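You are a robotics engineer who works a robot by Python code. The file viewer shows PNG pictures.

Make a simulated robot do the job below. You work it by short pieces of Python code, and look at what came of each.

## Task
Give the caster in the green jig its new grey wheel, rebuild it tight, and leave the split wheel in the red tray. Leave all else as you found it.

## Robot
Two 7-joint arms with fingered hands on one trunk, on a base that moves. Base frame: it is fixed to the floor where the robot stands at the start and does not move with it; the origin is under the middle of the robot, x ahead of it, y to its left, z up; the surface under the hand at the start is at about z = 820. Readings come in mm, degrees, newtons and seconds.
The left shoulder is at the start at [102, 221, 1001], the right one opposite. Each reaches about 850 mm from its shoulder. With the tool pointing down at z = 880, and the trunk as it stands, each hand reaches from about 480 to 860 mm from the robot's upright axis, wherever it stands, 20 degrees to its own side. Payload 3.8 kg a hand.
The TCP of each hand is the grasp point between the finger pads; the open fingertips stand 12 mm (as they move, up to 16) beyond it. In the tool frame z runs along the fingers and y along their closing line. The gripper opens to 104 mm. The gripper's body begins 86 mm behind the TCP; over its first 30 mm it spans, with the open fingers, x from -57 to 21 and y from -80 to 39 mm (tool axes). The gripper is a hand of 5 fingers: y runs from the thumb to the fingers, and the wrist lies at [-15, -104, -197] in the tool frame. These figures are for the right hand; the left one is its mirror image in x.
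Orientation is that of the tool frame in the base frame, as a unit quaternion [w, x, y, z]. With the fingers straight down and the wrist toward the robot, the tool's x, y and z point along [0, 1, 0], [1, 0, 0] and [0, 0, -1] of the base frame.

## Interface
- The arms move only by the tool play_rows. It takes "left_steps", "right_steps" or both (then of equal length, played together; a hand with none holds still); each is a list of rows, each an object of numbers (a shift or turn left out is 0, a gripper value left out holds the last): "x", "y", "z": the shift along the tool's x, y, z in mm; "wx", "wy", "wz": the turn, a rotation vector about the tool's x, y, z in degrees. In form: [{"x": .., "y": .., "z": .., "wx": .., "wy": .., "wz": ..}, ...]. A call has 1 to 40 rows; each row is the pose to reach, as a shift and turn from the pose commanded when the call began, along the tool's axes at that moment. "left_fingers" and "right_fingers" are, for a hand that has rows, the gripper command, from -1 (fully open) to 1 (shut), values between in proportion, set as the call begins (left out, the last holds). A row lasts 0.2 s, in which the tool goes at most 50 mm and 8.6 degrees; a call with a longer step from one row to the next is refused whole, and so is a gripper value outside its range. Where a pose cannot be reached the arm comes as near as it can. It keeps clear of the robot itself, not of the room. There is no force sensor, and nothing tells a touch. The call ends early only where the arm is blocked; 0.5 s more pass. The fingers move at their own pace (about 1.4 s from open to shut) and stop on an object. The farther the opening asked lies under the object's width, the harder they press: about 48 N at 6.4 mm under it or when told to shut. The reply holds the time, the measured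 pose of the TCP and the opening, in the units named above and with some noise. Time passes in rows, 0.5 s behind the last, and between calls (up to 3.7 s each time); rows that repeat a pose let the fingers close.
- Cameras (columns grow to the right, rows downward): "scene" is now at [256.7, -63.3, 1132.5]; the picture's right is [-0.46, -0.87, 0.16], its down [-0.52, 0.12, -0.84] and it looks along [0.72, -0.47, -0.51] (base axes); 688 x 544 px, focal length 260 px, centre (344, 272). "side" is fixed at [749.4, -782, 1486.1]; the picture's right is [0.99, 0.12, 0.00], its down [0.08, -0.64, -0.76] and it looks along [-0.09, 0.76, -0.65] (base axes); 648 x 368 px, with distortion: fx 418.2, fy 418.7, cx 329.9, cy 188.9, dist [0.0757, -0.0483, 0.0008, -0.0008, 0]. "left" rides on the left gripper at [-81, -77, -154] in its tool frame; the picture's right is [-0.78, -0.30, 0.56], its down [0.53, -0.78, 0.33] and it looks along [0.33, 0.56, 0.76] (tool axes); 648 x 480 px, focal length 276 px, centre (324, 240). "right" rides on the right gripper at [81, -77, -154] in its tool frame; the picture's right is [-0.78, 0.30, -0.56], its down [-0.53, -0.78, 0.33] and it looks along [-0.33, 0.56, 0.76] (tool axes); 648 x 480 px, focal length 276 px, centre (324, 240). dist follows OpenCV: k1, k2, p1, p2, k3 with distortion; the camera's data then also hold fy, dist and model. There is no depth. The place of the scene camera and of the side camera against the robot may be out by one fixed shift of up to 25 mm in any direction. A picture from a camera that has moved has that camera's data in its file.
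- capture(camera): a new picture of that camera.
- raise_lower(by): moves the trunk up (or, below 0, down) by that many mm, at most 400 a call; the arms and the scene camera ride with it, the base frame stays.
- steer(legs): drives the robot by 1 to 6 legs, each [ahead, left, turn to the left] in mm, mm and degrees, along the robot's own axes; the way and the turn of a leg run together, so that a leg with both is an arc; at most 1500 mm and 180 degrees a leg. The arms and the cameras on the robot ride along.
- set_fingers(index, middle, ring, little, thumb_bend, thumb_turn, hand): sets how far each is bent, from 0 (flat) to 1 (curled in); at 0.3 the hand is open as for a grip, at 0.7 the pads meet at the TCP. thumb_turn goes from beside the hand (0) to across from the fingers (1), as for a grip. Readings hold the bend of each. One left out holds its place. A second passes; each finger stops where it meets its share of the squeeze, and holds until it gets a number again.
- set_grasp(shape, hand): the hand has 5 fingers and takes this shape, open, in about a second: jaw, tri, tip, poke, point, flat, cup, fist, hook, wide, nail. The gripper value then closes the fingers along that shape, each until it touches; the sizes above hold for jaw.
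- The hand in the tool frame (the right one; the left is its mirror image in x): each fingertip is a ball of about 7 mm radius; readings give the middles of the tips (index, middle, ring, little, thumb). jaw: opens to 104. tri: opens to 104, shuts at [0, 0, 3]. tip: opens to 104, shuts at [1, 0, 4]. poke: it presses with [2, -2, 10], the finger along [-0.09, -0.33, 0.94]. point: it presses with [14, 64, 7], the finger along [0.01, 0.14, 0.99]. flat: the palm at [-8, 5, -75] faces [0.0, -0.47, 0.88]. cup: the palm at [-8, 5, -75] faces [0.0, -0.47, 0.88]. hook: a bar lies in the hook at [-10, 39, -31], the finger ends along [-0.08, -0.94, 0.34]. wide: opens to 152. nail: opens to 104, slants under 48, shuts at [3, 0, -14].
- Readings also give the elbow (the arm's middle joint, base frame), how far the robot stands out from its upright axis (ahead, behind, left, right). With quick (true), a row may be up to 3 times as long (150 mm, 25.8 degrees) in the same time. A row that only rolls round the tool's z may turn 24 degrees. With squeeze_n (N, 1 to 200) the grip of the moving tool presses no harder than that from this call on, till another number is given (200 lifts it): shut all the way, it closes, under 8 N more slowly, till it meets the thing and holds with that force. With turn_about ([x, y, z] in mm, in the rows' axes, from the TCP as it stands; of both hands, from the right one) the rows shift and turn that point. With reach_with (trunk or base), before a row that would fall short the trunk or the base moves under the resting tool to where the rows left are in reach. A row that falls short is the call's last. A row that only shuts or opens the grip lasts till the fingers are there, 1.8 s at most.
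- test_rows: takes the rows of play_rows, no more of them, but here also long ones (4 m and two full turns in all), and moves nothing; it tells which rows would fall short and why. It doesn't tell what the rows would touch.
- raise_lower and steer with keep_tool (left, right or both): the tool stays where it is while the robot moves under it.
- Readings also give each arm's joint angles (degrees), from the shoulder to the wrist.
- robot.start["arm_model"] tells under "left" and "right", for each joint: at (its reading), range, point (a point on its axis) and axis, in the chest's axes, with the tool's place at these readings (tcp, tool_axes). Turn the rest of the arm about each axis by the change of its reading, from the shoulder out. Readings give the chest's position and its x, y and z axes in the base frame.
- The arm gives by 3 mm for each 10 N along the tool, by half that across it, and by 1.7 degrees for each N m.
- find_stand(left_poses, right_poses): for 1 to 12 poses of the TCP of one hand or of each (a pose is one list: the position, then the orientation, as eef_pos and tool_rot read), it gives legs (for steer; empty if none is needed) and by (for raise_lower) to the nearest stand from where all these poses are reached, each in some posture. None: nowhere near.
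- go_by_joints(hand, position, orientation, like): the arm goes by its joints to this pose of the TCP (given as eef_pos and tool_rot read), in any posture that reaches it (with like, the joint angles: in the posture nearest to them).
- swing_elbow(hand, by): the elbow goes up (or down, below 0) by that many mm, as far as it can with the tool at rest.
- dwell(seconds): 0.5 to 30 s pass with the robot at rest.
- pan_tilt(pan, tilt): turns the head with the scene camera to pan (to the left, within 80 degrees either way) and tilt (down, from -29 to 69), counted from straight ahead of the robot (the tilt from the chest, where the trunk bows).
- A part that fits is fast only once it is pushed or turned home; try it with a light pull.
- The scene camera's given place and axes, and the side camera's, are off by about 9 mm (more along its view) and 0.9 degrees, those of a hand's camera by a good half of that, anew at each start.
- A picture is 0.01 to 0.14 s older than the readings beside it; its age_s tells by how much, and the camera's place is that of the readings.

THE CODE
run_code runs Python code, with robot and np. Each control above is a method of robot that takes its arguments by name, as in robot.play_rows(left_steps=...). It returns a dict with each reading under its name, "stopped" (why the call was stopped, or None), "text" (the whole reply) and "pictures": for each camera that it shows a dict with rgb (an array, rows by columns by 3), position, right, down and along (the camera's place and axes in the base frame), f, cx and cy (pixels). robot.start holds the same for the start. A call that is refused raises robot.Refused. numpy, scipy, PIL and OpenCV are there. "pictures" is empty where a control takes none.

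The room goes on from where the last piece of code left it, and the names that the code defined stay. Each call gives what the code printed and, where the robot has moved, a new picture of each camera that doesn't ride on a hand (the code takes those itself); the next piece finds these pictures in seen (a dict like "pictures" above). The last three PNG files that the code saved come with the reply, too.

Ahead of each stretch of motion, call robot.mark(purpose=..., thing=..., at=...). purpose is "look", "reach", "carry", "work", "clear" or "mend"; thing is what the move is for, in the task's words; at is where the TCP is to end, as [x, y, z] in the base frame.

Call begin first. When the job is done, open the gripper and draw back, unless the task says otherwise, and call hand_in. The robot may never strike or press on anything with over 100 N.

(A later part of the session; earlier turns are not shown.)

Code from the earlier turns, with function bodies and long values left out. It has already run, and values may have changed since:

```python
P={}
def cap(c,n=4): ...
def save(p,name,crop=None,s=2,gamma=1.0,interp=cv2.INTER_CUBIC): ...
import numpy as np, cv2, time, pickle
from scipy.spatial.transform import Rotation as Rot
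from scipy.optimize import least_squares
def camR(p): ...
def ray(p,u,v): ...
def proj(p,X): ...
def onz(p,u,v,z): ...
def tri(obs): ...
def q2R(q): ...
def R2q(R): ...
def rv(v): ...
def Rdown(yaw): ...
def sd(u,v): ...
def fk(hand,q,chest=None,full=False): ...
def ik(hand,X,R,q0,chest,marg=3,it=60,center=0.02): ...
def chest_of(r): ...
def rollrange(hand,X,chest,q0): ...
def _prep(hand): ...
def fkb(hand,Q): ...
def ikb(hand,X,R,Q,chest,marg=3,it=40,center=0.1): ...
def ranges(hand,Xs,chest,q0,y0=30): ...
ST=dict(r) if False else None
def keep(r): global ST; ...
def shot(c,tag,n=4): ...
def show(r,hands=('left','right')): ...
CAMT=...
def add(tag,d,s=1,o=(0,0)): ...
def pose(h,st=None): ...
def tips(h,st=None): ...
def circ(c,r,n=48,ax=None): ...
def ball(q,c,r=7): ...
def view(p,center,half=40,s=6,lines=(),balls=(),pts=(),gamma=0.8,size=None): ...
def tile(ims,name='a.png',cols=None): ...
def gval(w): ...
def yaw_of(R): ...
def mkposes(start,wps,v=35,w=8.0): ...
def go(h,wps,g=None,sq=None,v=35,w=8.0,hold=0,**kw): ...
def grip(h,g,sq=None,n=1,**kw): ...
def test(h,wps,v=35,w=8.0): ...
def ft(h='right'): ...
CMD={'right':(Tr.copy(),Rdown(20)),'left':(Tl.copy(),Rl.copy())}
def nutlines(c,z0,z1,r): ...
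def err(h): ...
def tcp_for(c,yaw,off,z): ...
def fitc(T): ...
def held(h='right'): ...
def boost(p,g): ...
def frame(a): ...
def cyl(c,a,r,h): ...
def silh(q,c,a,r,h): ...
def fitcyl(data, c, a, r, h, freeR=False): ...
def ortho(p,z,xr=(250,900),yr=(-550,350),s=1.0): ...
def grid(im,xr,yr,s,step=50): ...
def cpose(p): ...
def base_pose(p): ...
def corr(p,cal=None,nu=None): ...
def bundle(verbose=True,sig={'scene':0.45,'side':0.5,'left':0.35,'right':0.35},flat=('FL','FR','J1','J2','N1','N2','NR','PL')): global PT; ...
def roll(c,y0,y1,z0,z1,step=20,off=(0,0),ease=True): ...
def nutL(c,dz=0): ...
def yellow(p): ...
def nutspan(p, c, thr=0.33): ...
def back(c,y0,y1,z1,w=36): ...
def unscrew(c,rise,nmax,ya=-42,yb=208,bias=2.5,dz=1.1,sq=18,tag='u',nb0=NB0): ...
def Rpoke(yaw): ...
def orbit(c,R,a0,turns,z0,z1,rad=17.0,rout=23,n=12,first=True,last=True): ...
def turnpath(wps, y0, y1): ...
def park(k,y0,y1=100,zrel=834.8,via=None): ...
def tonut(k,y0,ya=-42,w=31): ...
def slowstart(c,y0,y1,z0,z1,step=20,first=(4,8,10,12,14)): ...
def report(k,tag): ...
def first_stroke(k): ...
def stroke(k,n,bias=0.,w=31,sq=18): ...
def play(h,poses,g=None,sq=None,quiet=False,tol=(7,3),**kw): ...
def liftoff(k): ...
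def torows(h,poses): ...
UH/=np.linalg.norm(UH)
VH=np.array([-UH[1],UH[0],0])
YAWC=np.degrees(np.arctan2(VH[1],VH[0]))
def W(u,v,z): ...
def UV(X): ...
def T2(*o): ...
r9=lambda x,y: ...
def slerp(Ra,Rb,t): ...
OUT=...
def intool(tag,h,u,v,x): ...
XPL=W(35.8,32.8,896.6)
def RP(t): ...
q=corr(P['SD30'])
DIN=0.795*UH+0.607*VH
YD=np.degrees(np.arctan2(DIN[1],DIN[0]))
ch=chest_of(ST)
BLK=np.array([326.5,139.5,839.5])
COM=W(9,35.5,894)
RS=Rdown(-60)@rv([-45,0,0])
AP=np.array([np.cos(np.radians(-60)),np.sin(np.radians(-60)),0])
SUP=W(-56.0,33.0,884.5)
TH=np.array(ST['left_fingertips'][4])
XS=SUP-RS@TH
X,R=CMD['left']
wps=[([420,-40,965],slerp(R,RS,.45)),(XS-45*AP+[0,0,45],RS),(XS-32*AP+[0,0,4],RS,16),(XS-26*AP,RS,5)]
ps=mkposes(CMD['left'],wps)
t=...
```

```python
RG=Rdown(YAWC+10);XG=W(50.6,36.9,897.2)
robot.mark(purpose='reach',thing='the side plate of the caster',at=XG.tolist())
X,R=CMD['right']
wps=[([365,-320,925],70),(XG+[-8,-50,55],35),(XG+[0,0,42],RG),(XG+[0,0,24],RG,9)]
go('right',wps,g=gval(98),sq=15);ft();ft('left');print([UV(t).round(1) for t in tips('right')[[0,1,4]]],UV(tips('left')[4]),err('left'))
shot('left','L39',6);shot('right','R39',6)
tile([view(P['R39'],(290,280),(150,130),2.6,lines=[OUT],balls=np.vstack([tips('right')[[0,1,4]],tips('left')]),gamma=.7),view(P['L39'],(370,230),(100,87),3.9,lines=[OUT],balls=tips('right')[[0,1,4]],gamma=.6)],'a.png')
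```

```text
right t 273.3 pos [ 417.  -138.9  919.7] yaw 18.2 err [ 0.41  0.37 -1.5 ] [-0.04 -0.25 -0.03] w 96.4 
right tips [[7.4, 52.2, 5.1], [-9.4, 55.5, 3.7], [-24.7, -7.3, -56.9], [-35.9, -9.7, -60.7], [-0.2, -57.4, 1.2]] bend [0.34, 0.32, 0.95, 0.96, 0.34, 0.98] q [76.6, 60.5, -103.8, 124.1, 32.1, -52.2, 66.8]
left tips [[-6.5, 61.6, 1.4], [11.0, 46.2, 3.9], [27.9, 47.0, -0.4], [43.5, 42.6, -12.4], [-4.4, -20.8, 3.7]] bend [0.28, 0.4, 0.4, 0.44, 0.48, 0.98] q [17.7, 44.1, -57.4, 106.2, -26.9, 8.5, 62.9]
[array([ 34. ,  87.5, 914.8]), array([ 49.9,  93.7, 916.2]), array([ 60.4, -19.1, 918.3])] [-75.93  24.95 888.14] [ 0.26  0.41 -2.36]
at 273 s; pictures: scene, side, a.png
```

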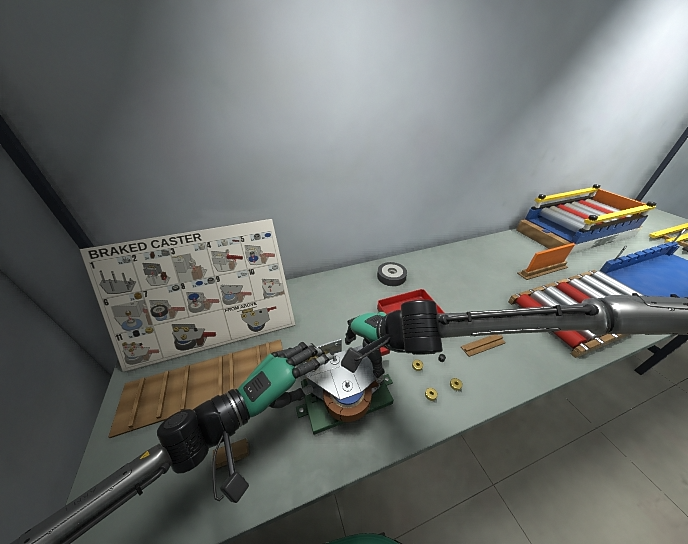

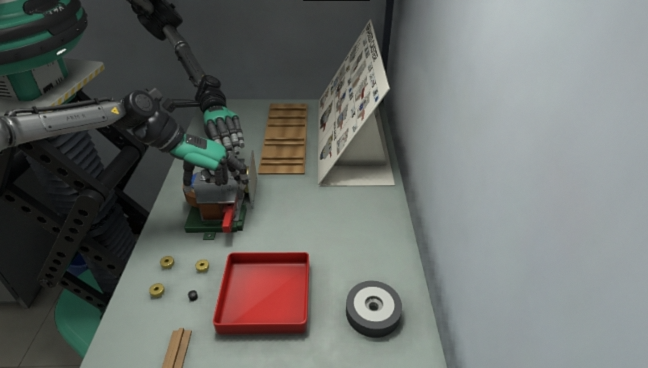

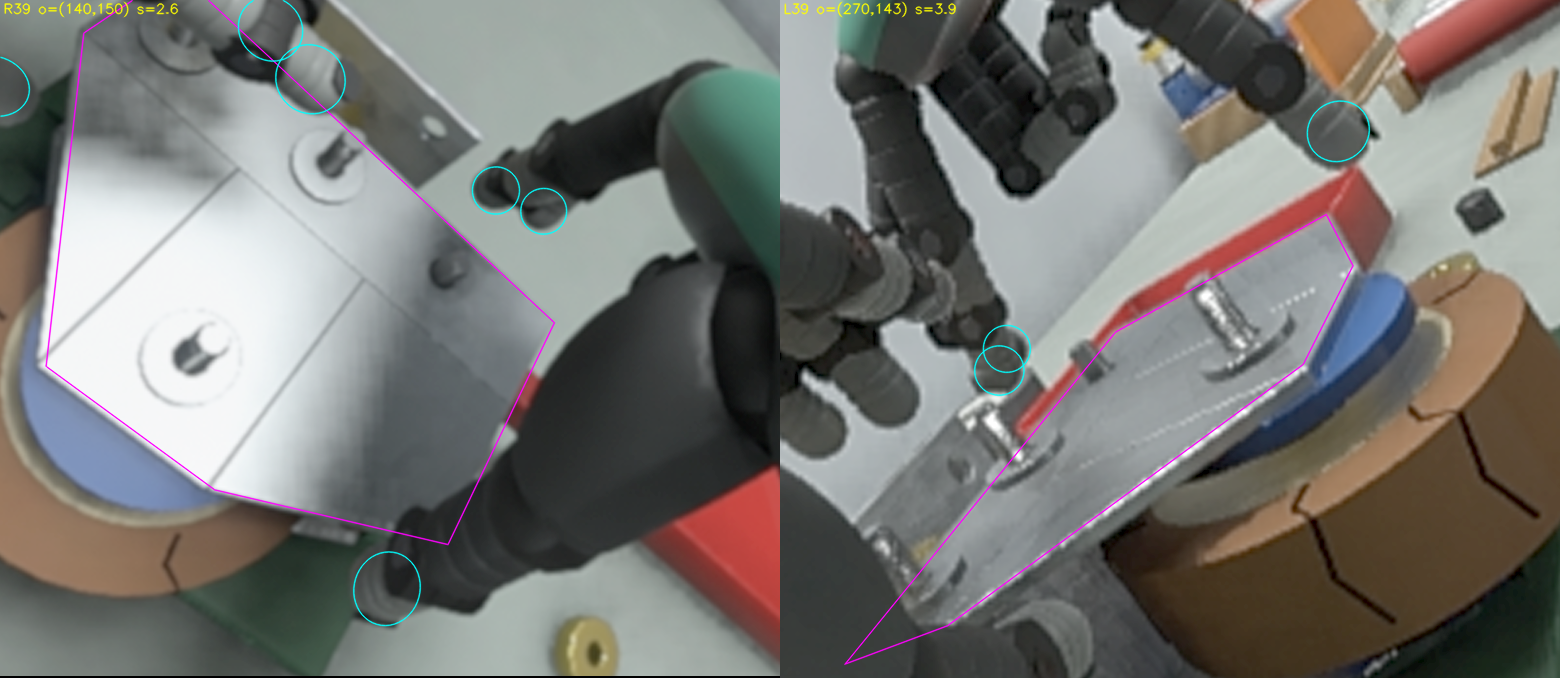

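```python
def play2(pl,pr,gl=None,gr=None,sq=None,quiet=False):
    n=max(len(pl),len(pr));pl=pl+[pl[-1]]*(n-len(pl));pr=pr+[pr[-1]]*(n-len(pr))
    a=dict(left_steps=torows('left',pl),right_steps=torows('right',pr))
    if gl is not None:a['left_fingers']=gl
    if gr is not None:a['right_fingers']=gr
    if sq is not None:a['squeeze_n']=sq
    r=keep(robot.play_rows(**a));CMD['left']=pl[-1];CMD['right']=pr[-1]
    for h in('left','right'):
        X,R=pose(h);print(h,'t',r['time'],X,'err',X-CMD[h][0],np.degrees(Rot.from_matrix(R@CMD[h][1].T).as_rotvec()),'w',r[h+'_gripper_width'])
    if r['stopped'] or 'short' in r['text']:print(r['text']);raise RuntimeError('stopped')
TH=np.array([-4.4,-20.8,3.7]);BL=np.array([0.2,0.3,-2.3])
XS=W(-56,33,882.5)-RS@TH-BL;XG=W(50.6,38.2,897.6)
play2(mkposes(CMD['left'],[(XS-18*AP,RS,4),(XS,RS,5)]),mkposes(CMD['right'],[(XG+[0,0,8],RG,6),(XG,RG,3)]))
print([UV(t).round(1) for t in tips('right')[[0,1,4]]],UV(tips('left')[4]))
grip('right',1,sq=15);ft();print([UV(t).round(1) for t in tips('right')[[0,1,4]]])
shot('left','L40',6);shot('right','R40',6)
def two(tag,dz=0):
    o=[OUT+np.array([0,0,dz])] if np.isscalar(dz) else [OUT+dz]
    tile([view(P['R'+tag],(290,280),(150,130),2.6,lines=o,gamma=.7),view(P['L'+tag],(370,240),(100,87),3.9,lines=o,balls=tips('left')[4:],gamma=.6)],'a.png')
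two('40')
```

```text
left t 275.0 [407.7 -41.3 901.9] err [ 0.63  1.61 -0.22] [ 0.11  0.36 -0.14] w 67.4
right t 275.0 [ 418.6 -138.3  898.7] err [0.73 0.79 1.1 ] [-0.04 -0.25  0.13] w 96.4
[array([ 33.5,  89.1, 893.8]), array([ 49.4,  95.3, 895.2]), array([ 60.2, -17.4, 897.3])] [-57.3   33.54 884.65]
right t 276.0 pos [ 418.5 -138.2  898.8] yaw 18.4 err [0.63 0.89 1.2 ] [-0.04 -0.25  0.13] w 89.9 
right tips [[7.6, 56.0, 3.6], [-8.4, 45.6, 4.2], [-24.7, -7.3, -56.9], [-35.9, -9.7, -60.7], [-0.1, -54.8, 2.4]] bend [0.32, 0.4, 0.95, 0.96, 0.35, 0.98] q [73.8, 59.2, -104.2, 121.5, 28.7, -50.5, 68.2]
[array([ 32.5,  92.8, 895.4]), array([ 50.1,  85.3, 894.8]), array([ 59.6, -15. , 896.2])]
at 276 s; pictures: scene, side, a.png
```

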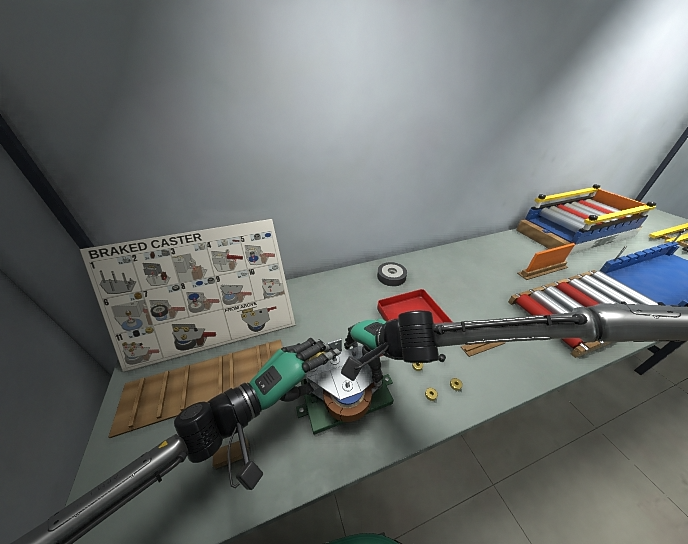

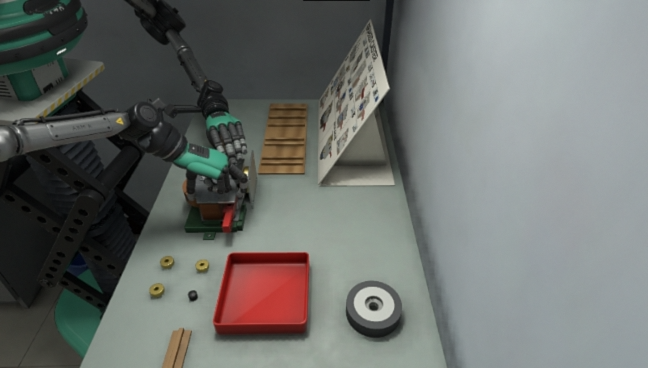

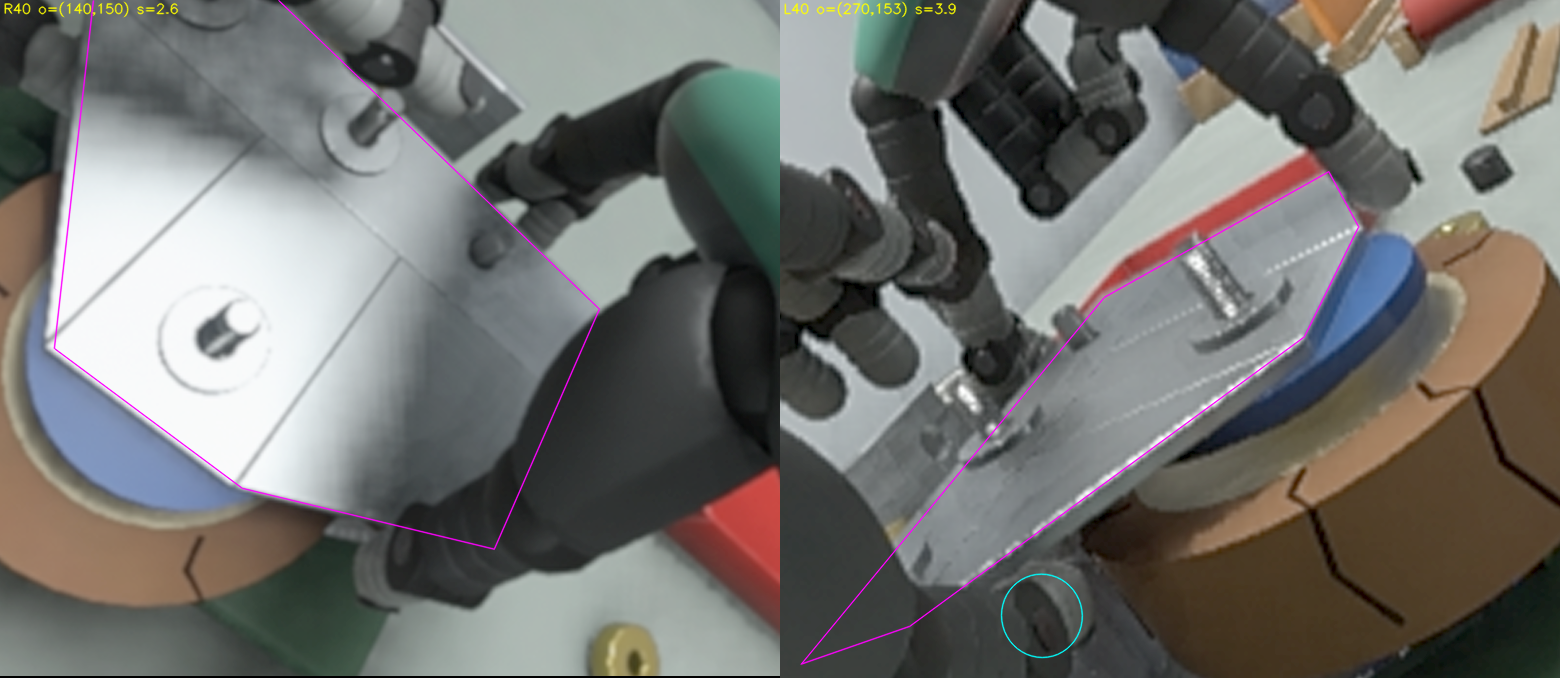

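```python
shot('side','SD40',8);shot('scene','S40',8)
tr=tips('right');al=np.vstack([tr[[0,1,4]],tips('left')]);MP=np.array([W(-85.6,98.3,912.4),W(23.8,98.3,912.4),W(23.8,98.3,825)])
tile([view(boost(P['R40'],1.3),tr[0],37.5,8,lines=[OUT,MP],balls=al,gamma=.6),view(boost(P['L40'],1.3),tr[0],30,10,lines=[OUT,MP],balls=al,gamma=.6),view(P['SD40'],tr[0],25,12,lines=[OUT,MP],balls=al,gamma=.6),view(boost(P['R40'],1.3),tr[4],37.5,8,lines=[OUT,MP],balls=al,gamma=.6)],'a.png',2)
print(ST['text'])
```

```text
time: 276.0
left_eef_pos: [407.7, -41.0, 901.6]
left_tool_rot: [0.368, 0.893, 0.239, 0.097]
left_gripper_width: 67.4
left_shape: fingers
left_bend: [0.28, 0.4, 0.4, 0.44, 0.48, 0.98]
left_fingertips: [[-6.5, 61.6, 1.4], [11.0, 46.2, 3.9], [27.9, 47.0, -0.4], [43.0, 42.6, -11.9], [-4.4, -20.8, 3.7]]
left_joint angles: [20.5, 40.7, -59.6, 102.8, -27.2, 7.8, 63.0]
left_elbow: [108.5, 391.7, 1055.9]
right_eef_pos: [418.5, -138.2, 898.8]
right_tool_rot: [0.002, 0.585, 0.811, 0.001]
right_gripper_width: 89.9
right_shape: tri
right_bend: [0.32, 0.4, 0.95, 0.96, 0.35, 0.98]
right_fingertips: [[7.6, 56.0, 3.6], [-8.4, 45.6, 4.2], [-24.7, -7.3, -56.9], [-35.9, -9.7, -60.7], [-0.1, -54.8, 2.4]]
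right_joint angles: [73.8, 59.2, -104.2, 121.5, 28.7, -50.5, 68.2]
right_elbow: [182.5, -456.5, 1214.7]
right joints allow a turn about the tool's z of: [120.0, -30.0]
trunk travel left (down, up): [-350.0, 106.0]
robot x, y, heading: [0.6, -3.9, 0.2]
stands out: [493.0, 332.0, 469.0, 526.0]
chest position: [-20.5, 0.3, 1279.4]
chest axes: [[0.9995, 0.0, -0.0318], [0.0, 1.0, 0.0], [0.0318, 0.0, 0.9995]]
head pan, tilt: [-11.9, 36.0]
at 276 s; pictures: a.png
```

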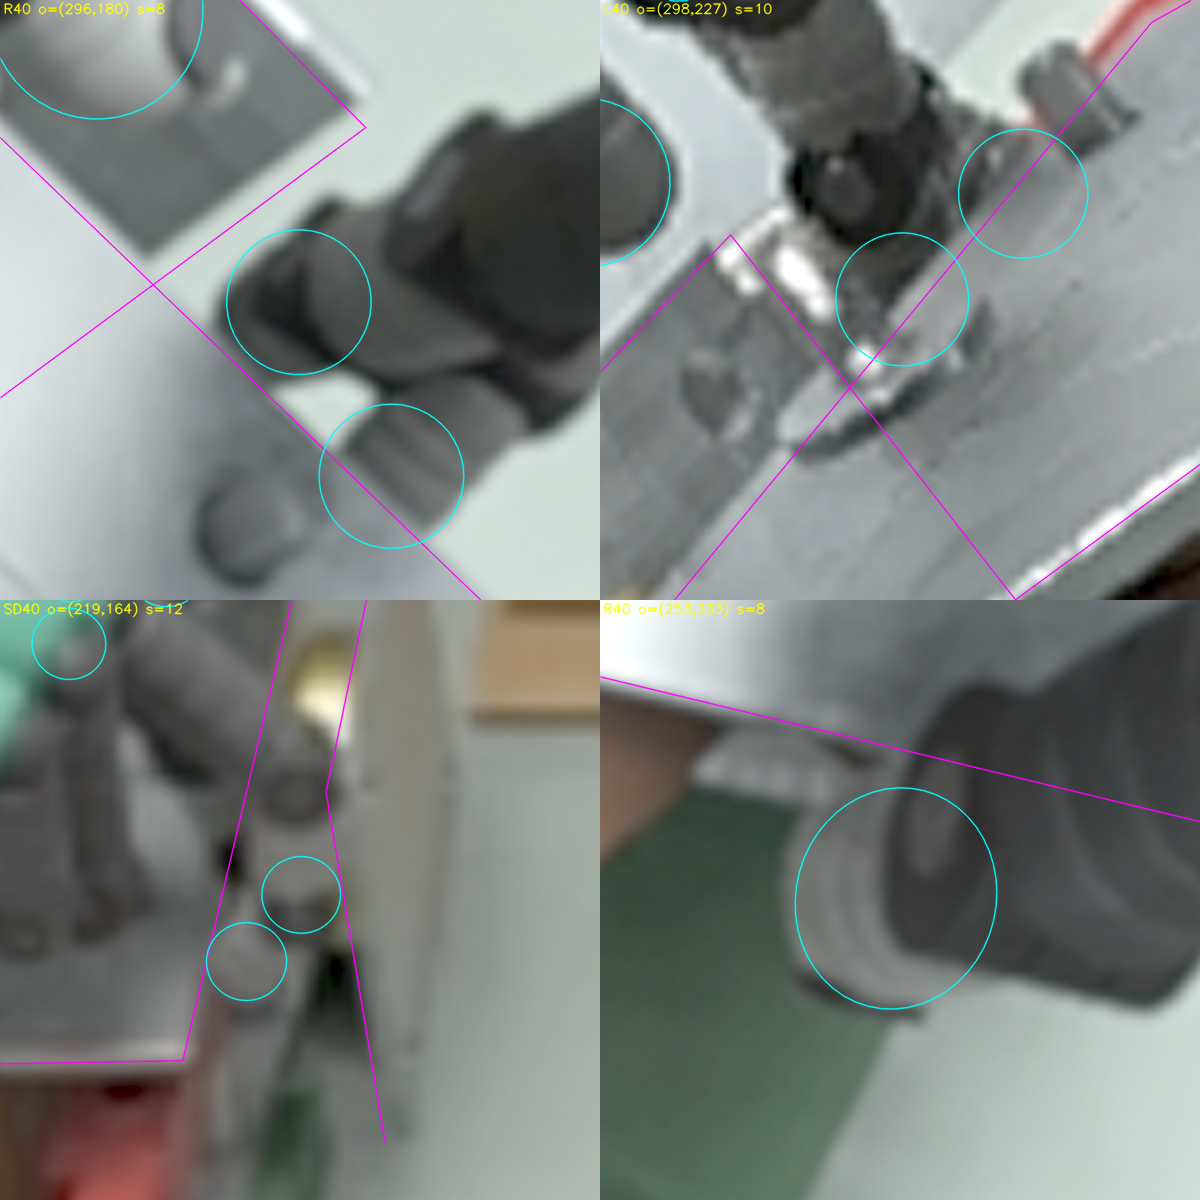

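```python
grip('right',1,sq=22,n=3);ft();print([UV(t).round(1) for t in tips('right')[[0,1,4]]]);ft('left')
```

```text
right t 277.0 pos [ 418.3 -138.9  897.3] yaw 18.4 err [ 0.43  0.19 -0.3 ] [-0.04 -0.25  0.13] w 89.0 
right tips [[7.4, 49.8, 6.1], [-8.9, 44.3, 3.8], [-24.9, -7.5, -62.8], [-35.5, -8.0, -68.4], [-1.3, -49.5, 3.7]] bend [0.35, 0.41, 1.0, 1.0, 0.36, 0.99] q [73.8, 59.3, -104.2, 121.5, 28.7, -50.4, 68.1]
[array([ 34.4,  86.4, 891.4]), array([ 51.5,  83.8, 893.7]), array([ 60.5,  -9.8, 893.4])]
left tips [[-6.5, 61.6, 1.4], [11.0, 46.2, 3.9], [27.9, 47.0, -0.4], [43.0, 42.6, -11.9], [-4.4, -20.8, 3.7]] bend [0.28, 0.4, 0.4, 0.44, 0.48, 0.98] q [20.5, 40.7, -59.6, 102.8, -27.2, 7.8, 63.0]
at 277 s; pictures: scene, side
```

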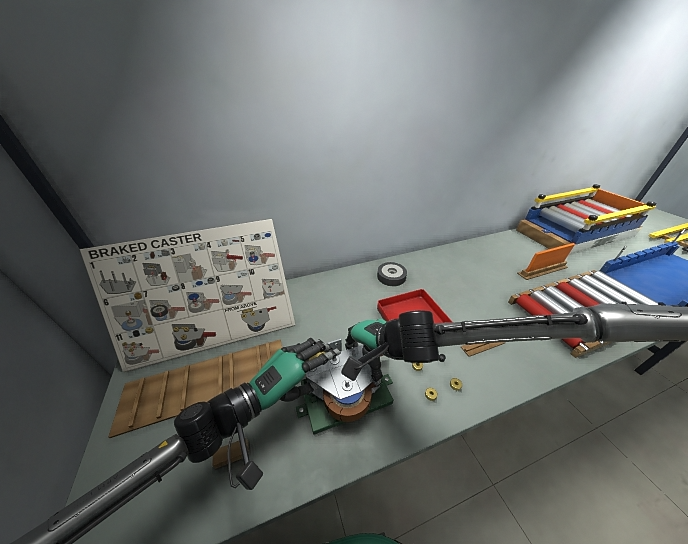

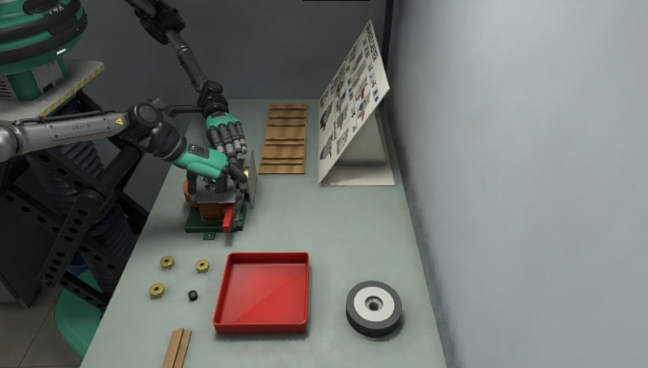

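```python
XL0=CMD['left'][0].copy();XR0=CMD['right'][0].copy()
def both(dl,dr,n):
    Xl,Rl_=CMD['left'];Xr,Rr_=CMD['right']
    return [(Xl+(XL0+dl-Xl)*k/n,Rl_) for k in range(1,n+1)],[(Xr+(XR0+dr-Xr)*k/n,Rr_) for k in range(1,n+1)]
robot.mark(purpose='carry',thing='the side plate of the caster',at=(XR0+BLK-COM).tolist())
a,b=both(np.array([0,0,10.5]),np.array([0,0,8.]),5);play2(a,b);ft();ft('left')
shot('left','L41',6);shot('right','R41',6);two('41',7)
```

```text
left t 278.4 [408.3 -43.6 911.2] err [ 1.23 -0.69 -1.42] [ 0.14  0.26 -0.1 ] w 70.9
right t 278.4 [ 418.4 -139.3  905.4] err [ 0.53 -0.21 -0.2 ] [-0.04 -0.25  0.13] w 89.0
right tips [[7.4, 49.8, 6.1], [-9.1, 46.0, 4.1], [-24.4, -5.6, -66.5], [-36.2, -5.6, -69.9], [-1.3, -49.5, 3.7]] bend [0.35, 0.4, 1.0, 1.0, 0.36, 0.99] q [74.5, 59.8, -103.8, 122.3, 30.0, -50.9, 67.4]
left tips [[-6.5, 61.6, 1.4], [11.0, 46.2, 3.9], [27.9, 47.0, -0.4], [43.0, 42.6, -11.9], [-3.6, -23.8, 3.0]] bend [0.28, 0.4, 0.4, 0.44, 0.49, 0.98] q [22.2, 41.9, -60.9, 104.8, -26.6, 6.2, 64.1]
at 278 s; pictures: scene, side, a.png
```

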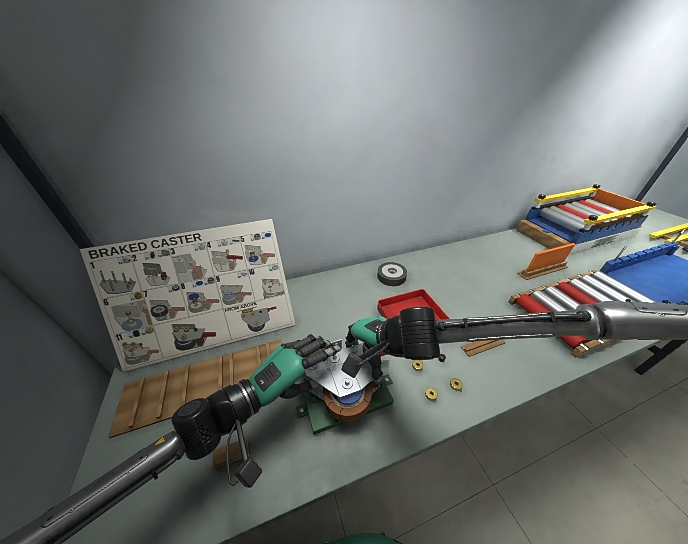

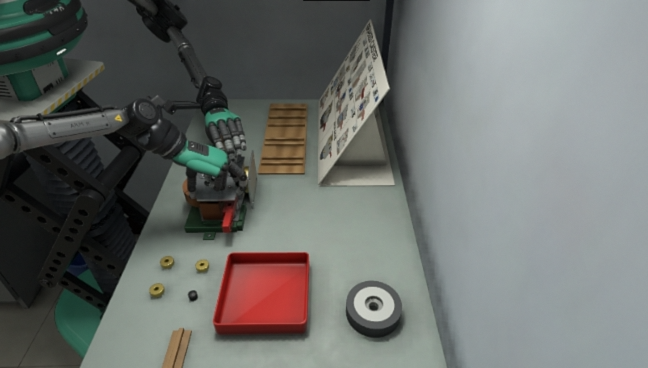

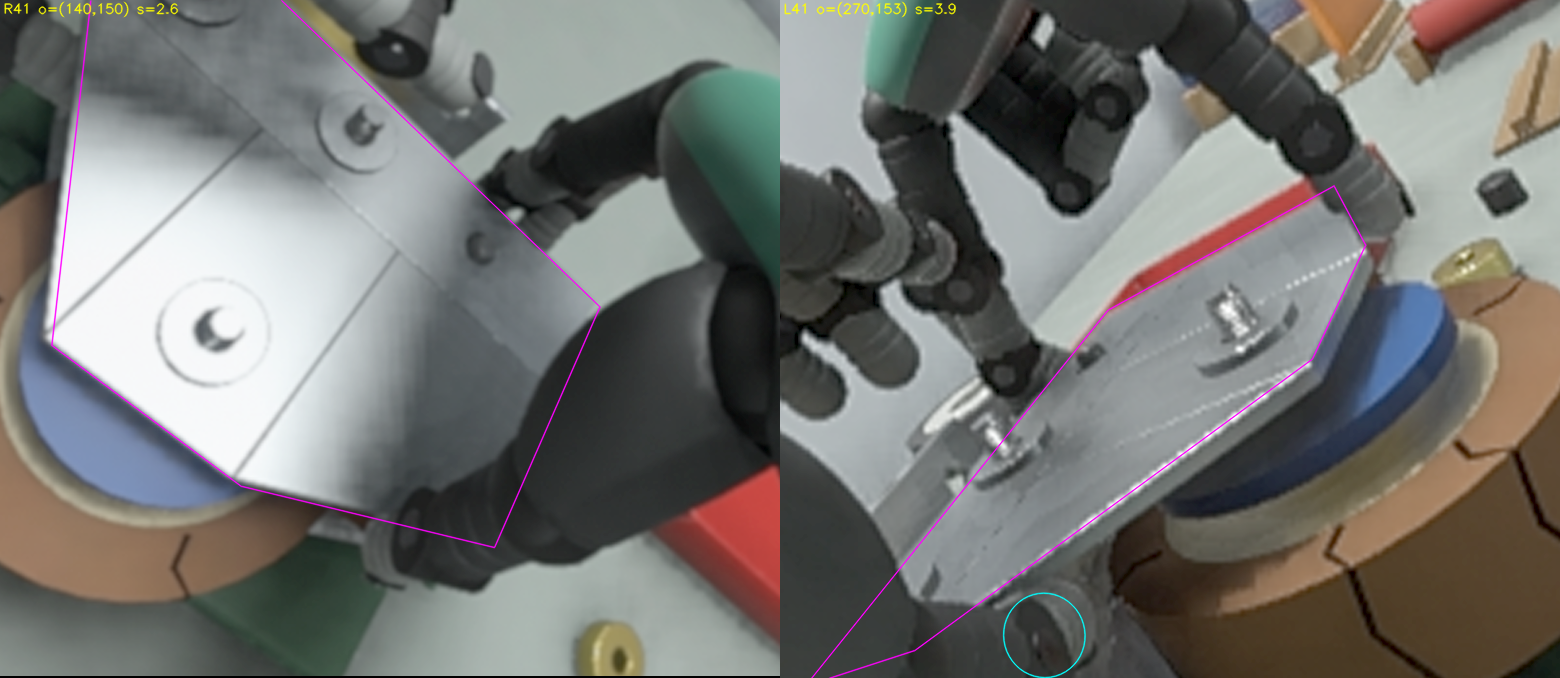

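```python
a,b=both(np.array([0,0,26.5]),np.array([0,0,24.]),8)
CM=dict(CMD);CMD['left']=a[-1];CMD['right']=b[-1];a2,b2=both(np.array([0,0,38.5]),np.array([0,0,36.]),3);CMD.update(CM)
play2(a+a2,b+b2);ft();ft('left')
shot('left','L42',6);shot('right','R42',6);two('42',35.5)
```

```text
left t 281.0 [406.5 -43.7 940.6] err [-0.57 -0.79 -0.02] [ 0.14  0.26 -0.1 ] w 69.7
right t 281.0 [ 417.2 -140.3  936. ] err [-0.67 -1.21  2.4 ] [-0.04 -0.25  0.13] w 30.2
right tips [[8.1, 28.6, 6.6], [-9.6, 21.3, 0.8], [-25.3, -4.3, -65.0], [-36.2, -5.6, -69.9], [2.3, -9.8, -0.2]] bend [0.53, 0.61, 1.0, 1.0, 0.64, 1.0] q [77.2, 61.7, -101.9, 125.5, 34.6, -53.5, 64.9]
left tips [[-6.5, 61.6, 1.4], [11.0, 46.2, 3.9], [27.9, 47.0, -0.4], [43.0, 42.6, -11.9], [-5.2, -23.3, 3.0]] bend [0.28, 0.4, 0.4, 0.44, 0.49, 0.98] q [27.0, 45.2, -64.4, 109.6, -24.8, 2.3, 66.7]
at 283 s; pictures: scene, side, a.png
```

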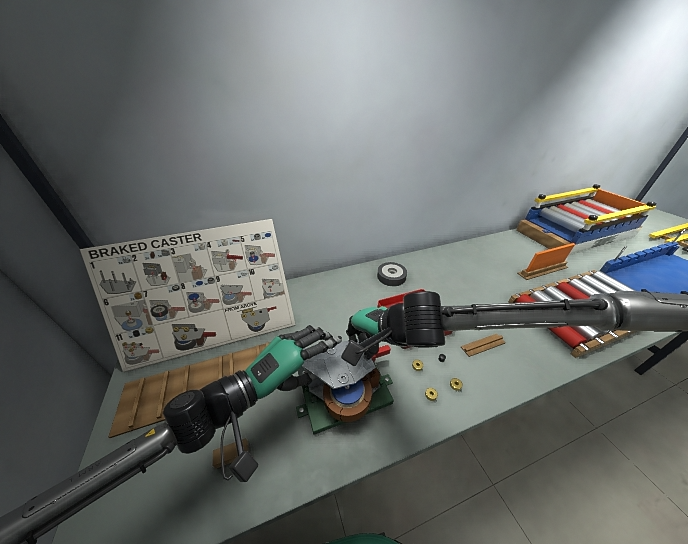

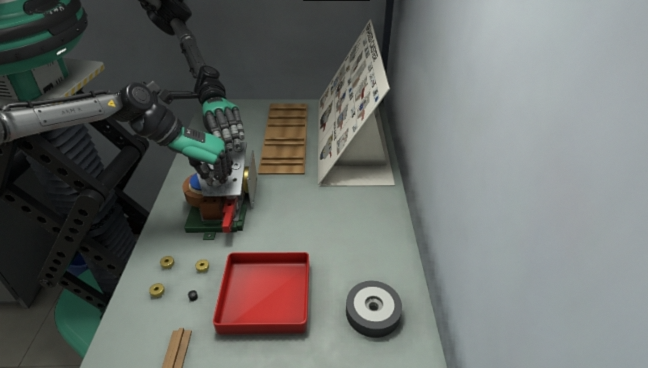

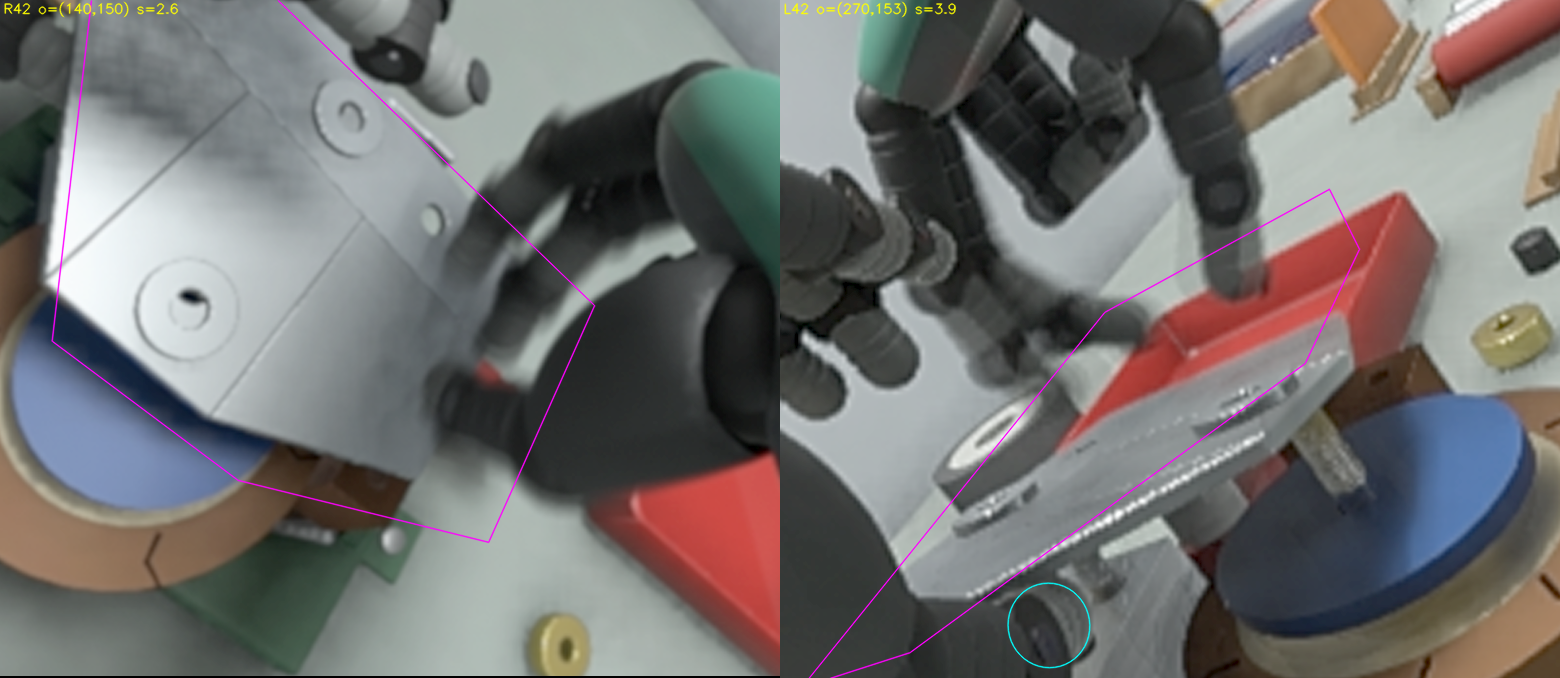

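```python
ST0=ST
shot('left','L43',6);shot('right','R43',6);shot('side','SD43',6);shot('scene','S43',6)
for t in('L43','R43'):P[t]['st']=None
print(cpose(P['L43'])[0],cpose(P['R43'])[0])
tile([view(P['R43'],(250,240),(190,160),3.2,gamma=.7)],'a.png')
tile([view(P['L43'],(370,290),(110,100),5,gamma=.6)],'b.png')
tile([view(P['SD43'],(220,170),(50,50),7,gamma=.7),view(P['S43'],(335,365),(50,50),7,gamma=.7)],'c.png')
```

```text
[407.38 -43.67 940.23] [ 417.29 -140.17  934.08]
at 283 s; pictures: a.png, b.png, c.png
```

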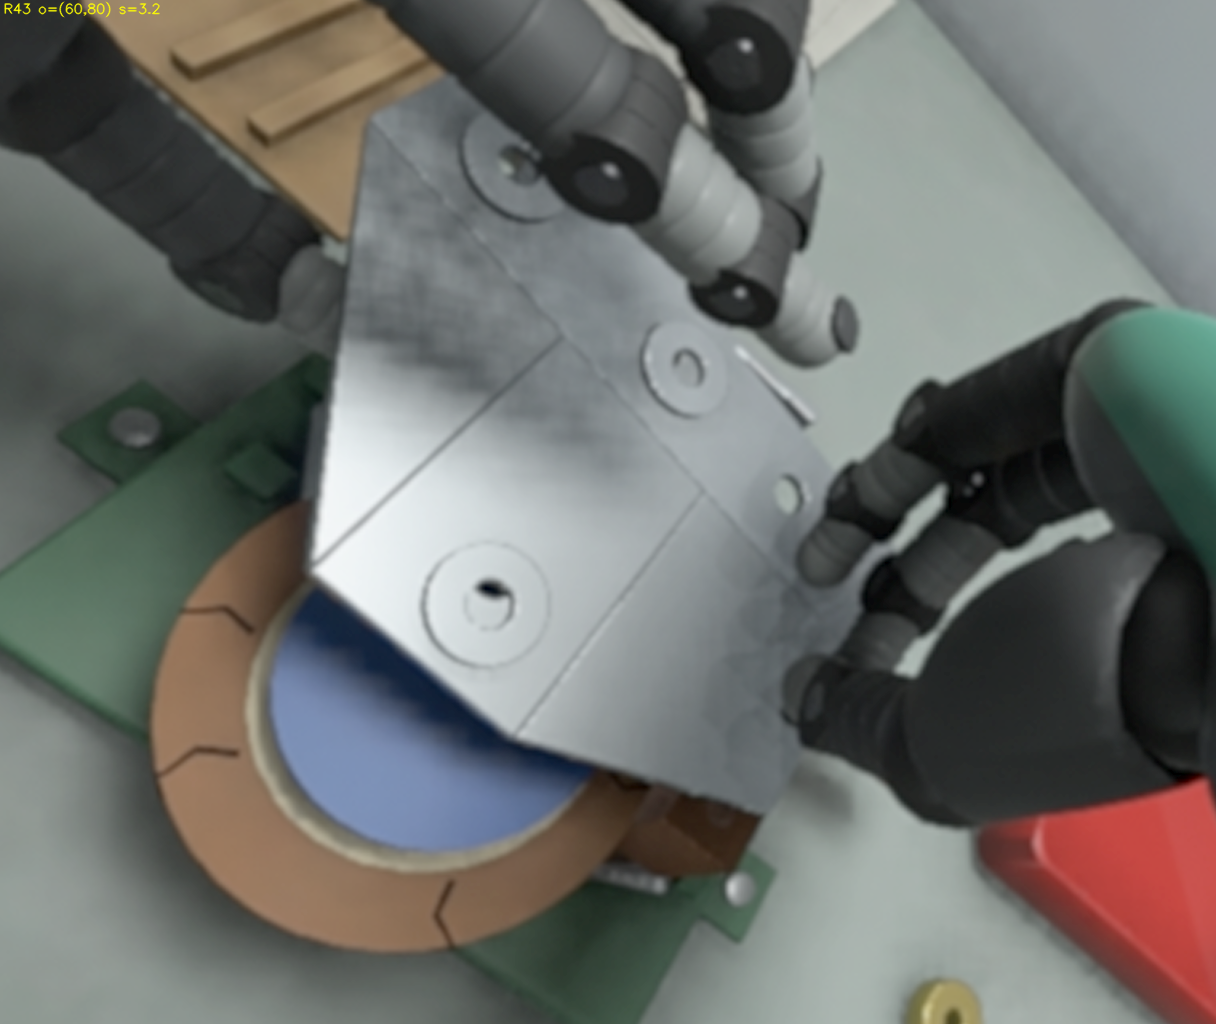

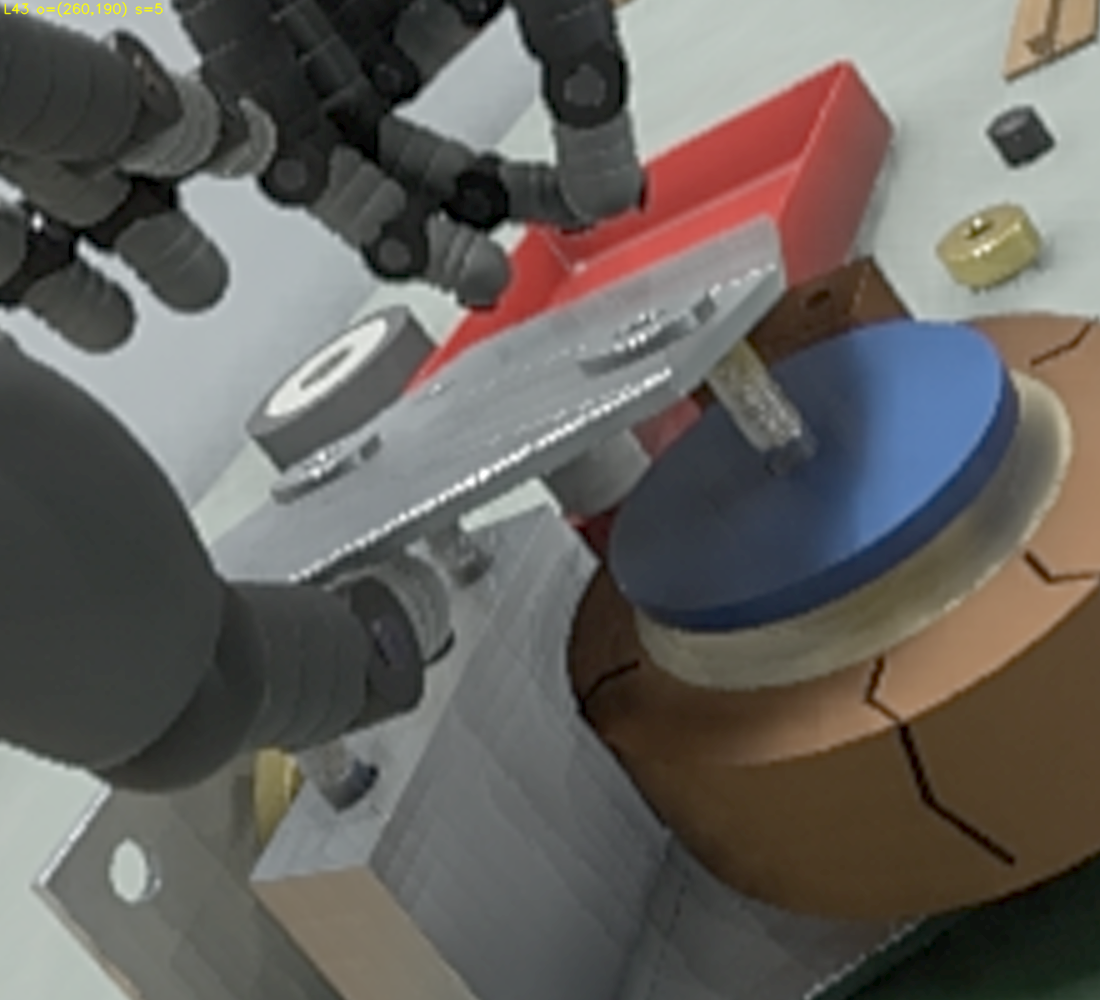

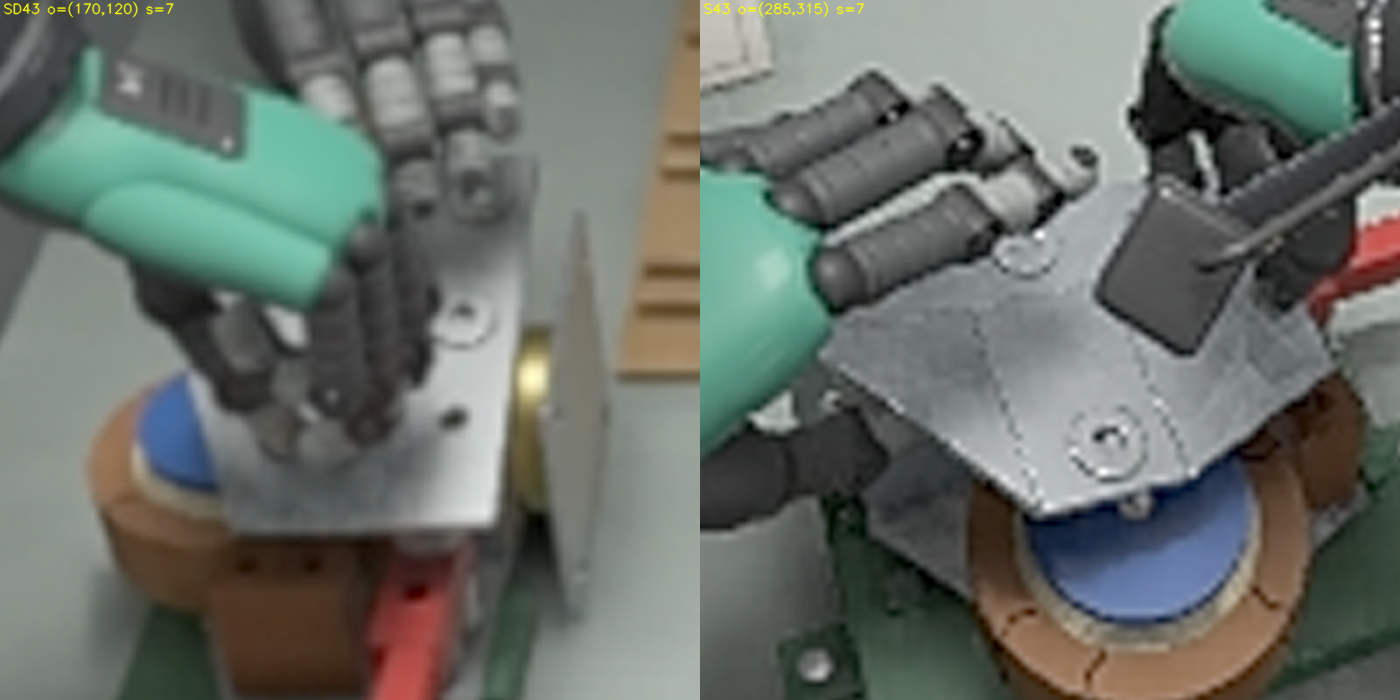

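```python
PM={'FL':(-71.6,79.3),'FR':(79.8,79.3),'NR':(79.9,2.4),'N1':(21.9,-19.3),'N2':(-21.9,-19.3),'PL':(-71.5,45.7),'J1':(-21.9,45.5),'J2':(21.9,45.5),'J3':(79.85,45.5),'hD':(40,64.1),'hA':(-55.9,64.1),'hB':(-6,64.1),'hC':(0,0)}
FC=np.array([UH,VH,[0,0,1.]]).T
def plate_pts(x,uv,dz=0.):
    uv=np.atleast_2d(np.array(uv,float));L=np.c_[uv,np.full(len(uv),dz)]
    return W(x[0],x[1],x[2])+L@(FC@rv(x[3:6])).T
def fitplate(ob,x0=(0,0,915,0,0,0),verbose=True):
    qs={t:corr(P[t]) for t in {o[0] for o in ob}}
    def f(x): return np.concatenate([(proj(qs[t],plate_pts(x,PM[k])[0])-[u,v])*(1 if P[t]['cam'] in('left','right') else .5) for t,k,u,v in ob])
    s=least_squares(f,x0,loss='soft_l1')
    if verbose:print('plate',s.x,'res',np.abs(s.fun).reshape(-1,2).max(1).round(1))
    return s.x
def picks(t,d,s,o): return [(t,k,o[0]+u/s,o[1]+v/s) for k,(u,v) in d.items()]
ob=picks('R43',dict(PL=(368,124),N2=(311,569),N1=(512,736),NR=(762,813),J1=(564,337),J2=(704,492),hD=(791,493)),3.2,(60,80))+picks('L43',dict(N2=(671,372),N1=(778,263),NR=(772,216)),5,(260,190))+picks('SD43',dict(NR=(230,530),FR=(495,523),FL=(540,157)),7,(170,120))+picks('S43',dict(N2=(340,510),N1=(490,477),NR=(635,362),PL=(120,350)),7,(285,315))
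xp=fitplate(ob)
for k in['FR','NR','FL','PL','N2']:print(k,UV(plate_pts(xp,PM[k])[0]))
r13=lambda x,y:('R13',265+(1190-y)/7,x/7)
print('shoe NR top',[UV(a[0]).round(1).tolist()+[a[1].max().round(1)] for a in[T2(r13(517,492),('L43',260+868/5,190+258/5),('SD43',170+210/7,120+577/7))]])
print('shoe FR top',[UV(a[0]).round(1).tolist()+[a[1].max().round(1)] for a in[T2(r13(765,482),('SD43',170+368/7,120+580/7))]])
print('lever tip',[UV(a[0]).round(1).tolist()+[a[1].max().round(1)] for a in[T2(r13(1172,612),('L32',200+935/4,170+125/4)),T2(r13(1218,592),('L32',200+908/4,170+81/4)),T2(r13(900,545),('L32',200+745/4,170+262/4))]])
print('left thumb',UV(tips('left')[4]))
```

```text
plate [-10.28   9.42 923.75   0.19  12.4    0.92] res [2.1 0.2 0.6 2.9 0.4 0.4 0.7 0.4 0.8 0.1 0.1 0.4 0.6 0.4 0.2 0.5 1. ]
FR [ 66.41  90.01 907.01]
NR [ 67.71  13.12 906.6 ]
FL [-81.43  87.54 939.52]
PL [-80.81  53.95 939.33]
N2 [-31.36 -10.23 928.35]
shoe NR top [[72.7, 5.2, 889.1, np.float64(2.7)]]
shoe FR top [[67.6, 50.9, 884.2, np.float64(1.4)]]
lever tip [[130.8, 60.9, 876.2, np.float64(0.1)], [131.1, 71.5, 877.4, np.float64(0.1)], [90.4, 53.1, 878.2, np.float64(0.3)]]
left thumb [-56.91  30.45 922.08]
at 283 s; pictures: none, as the robot has not moved
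```

```python
RH=Rdown(YAWC-90+0.9)@rv([37,0,0]);print(RH[:,2],RH[:,1])
X,R=CMD['right'];XH0=W(105,68,945)
robot.mark(purpose='mend',thing='the side plate of the caster',at=W(64,70,900).tolist())
wps=[(X+[0,0,18],R,12),(W(90,50,968),slerp(R,RH,.4)),(XH0,RH)]
ps=mkposes(CMD['right'],wps);XH=W(62,70,903)
t=robot.test_rows(right_steps=torows('right',ps+[(XH,RH),(XH+[0,0,40],RH),(XH+BLK-COM+[0,0,100],RH),(XH+BLK-COM,RH)]))['text'];print(t)
if t.startswith('every row'):
    play('right',ps,g=gval(30),sq=200);ft();print(ST['right_elbow'])
    r=keep(robot.set_fingers(hand='right',index=.67,middle=.67,ring=.67,little=.5,thumb_bend=.3));ft()
    print([UV(t).round(1) for t in tips('right')])
```

```text
[-0.1   0.59 -0.8 ] [ 0.13 -0.79 -0.6 ]
right hand would fall short: row 20 (row 20: the arm would meet the other arm; short by 19.0 mm and 0.0 degrees; the last pose is in reach with the trunk moved by -50.0 mm; with reach_with the robot looks for a place from which the rows are in reach)
right fingertips at the last pose, as now bent (base frame): [[379.0, 80.0, 834.0], [359.0, 91.0, 844.0], [348.0, 60.0, 898.0], [338.0, 56.0, 903.0], [367.0, 99.0, 851.0]]
at 283 s; pictures: scene, side
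```

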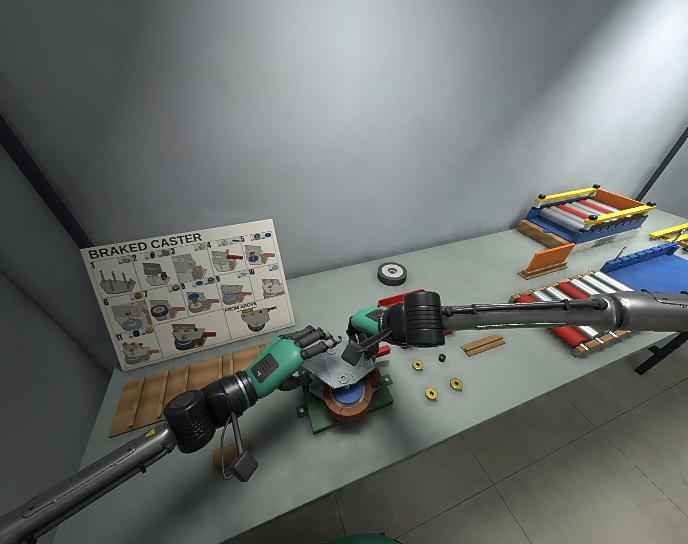

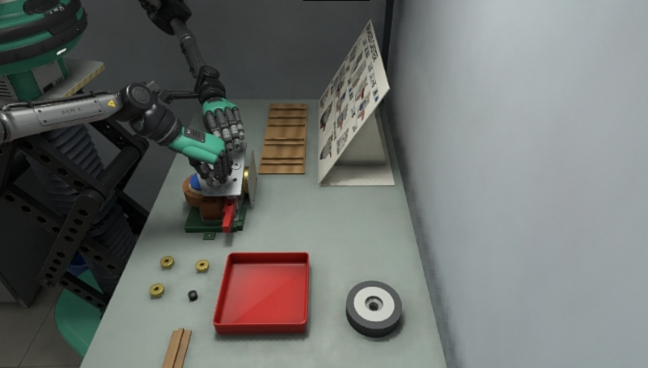

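```python
Xl,Rl_=CMD['left'];dl=BLK-COM+[0,10,0]
pl=[(Xl,Rl_)]*(len(ps)+2)+[(Xl+dl*[1,1,0]+[0,0,5],Rl_),(Xl+dl+[0,0,-36],Rl_)]
pr=ps+[(XH,RH),(XH+[0,0,30],RH),(XH+dl*[1,1,0]+[0,0,35],RH),(XH+dl+[0,0,-8],RH)]
t=robot.test_rows(left_steps=torows('left',pl),right_steps=torows('right',pr))['text'];print(t)
if t.startswith('every row'):
    play('right',ps,g=gval(30),sq=200);ft();print(ST['right_elbow'])
    r=keep(robot.set_fingers(hand='right',index=.67,middle=.67,ring=.67,little=.5,thumb_bend=.3));ft()
    print([UV(t).round(1) for t in tips('right')])
```

```text
every row is in reach
left fingertips at the last pose, as now bent (base frame): [[341.0, 163.0, 893.0], [352.0, 180.0, 880.0], [365.0, 191.0, 883.0], [373.0, 207.0, 889.0], [313.0, 215.0, 832.0]]
right fingertips at the last pose, as now bent (base frame): [[379.0, 90.0, 826.0], [359.0, 101.0, 836.0], [348.0, 70.0, 890.0], [338.0, 66.0, 895.0], [367.0, 109.0, 843.0]]
right t 286.8 pos [ 455.5 -187.1  944.1] yaw -82.7 err [ 0.32  1.54 -0.9 ] [-0.03  0.17  0.09] w 28.5 
right tips [[9.4, 21.5, 4.1], [-9.3, 21.6, 3.9], [-25.1, -7.4, -56.7], [-36.4, -7.4, -61.8], [0.2, -22.9, 2.3]] bend [0.58, 0.59, 0.95, 0.96, 0.59, 1.0] q [76.7, 54.7, -89.4, 101.1, 79.0, -80.3, 128.3]
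[203.1, -442.1, 1227.8]
right tips [[6.0, 11.3, 4.3], [-10.7, 11.4, 3.9], [-26.3, -2.0, -19.8], [-39.7, 8.5, -26.5], [-5.7, -59.2, 0.9]] bend [0.67, 0.67, 0.78, 0.75, 0.33, 1.0] q [76.7, 54.7, -89.4, 101.1, 79.0, -80.3, 128.2]
[array([110. ,  74.7, 933.9]), array([110.6,  58. , 934.3]), array([114.4,  42.6, 961.3]), array([127.1,  29.4, 960.4]), array([ 55.9,  62.2, 979.1])]
at 288 s; pictures: scene, side
```

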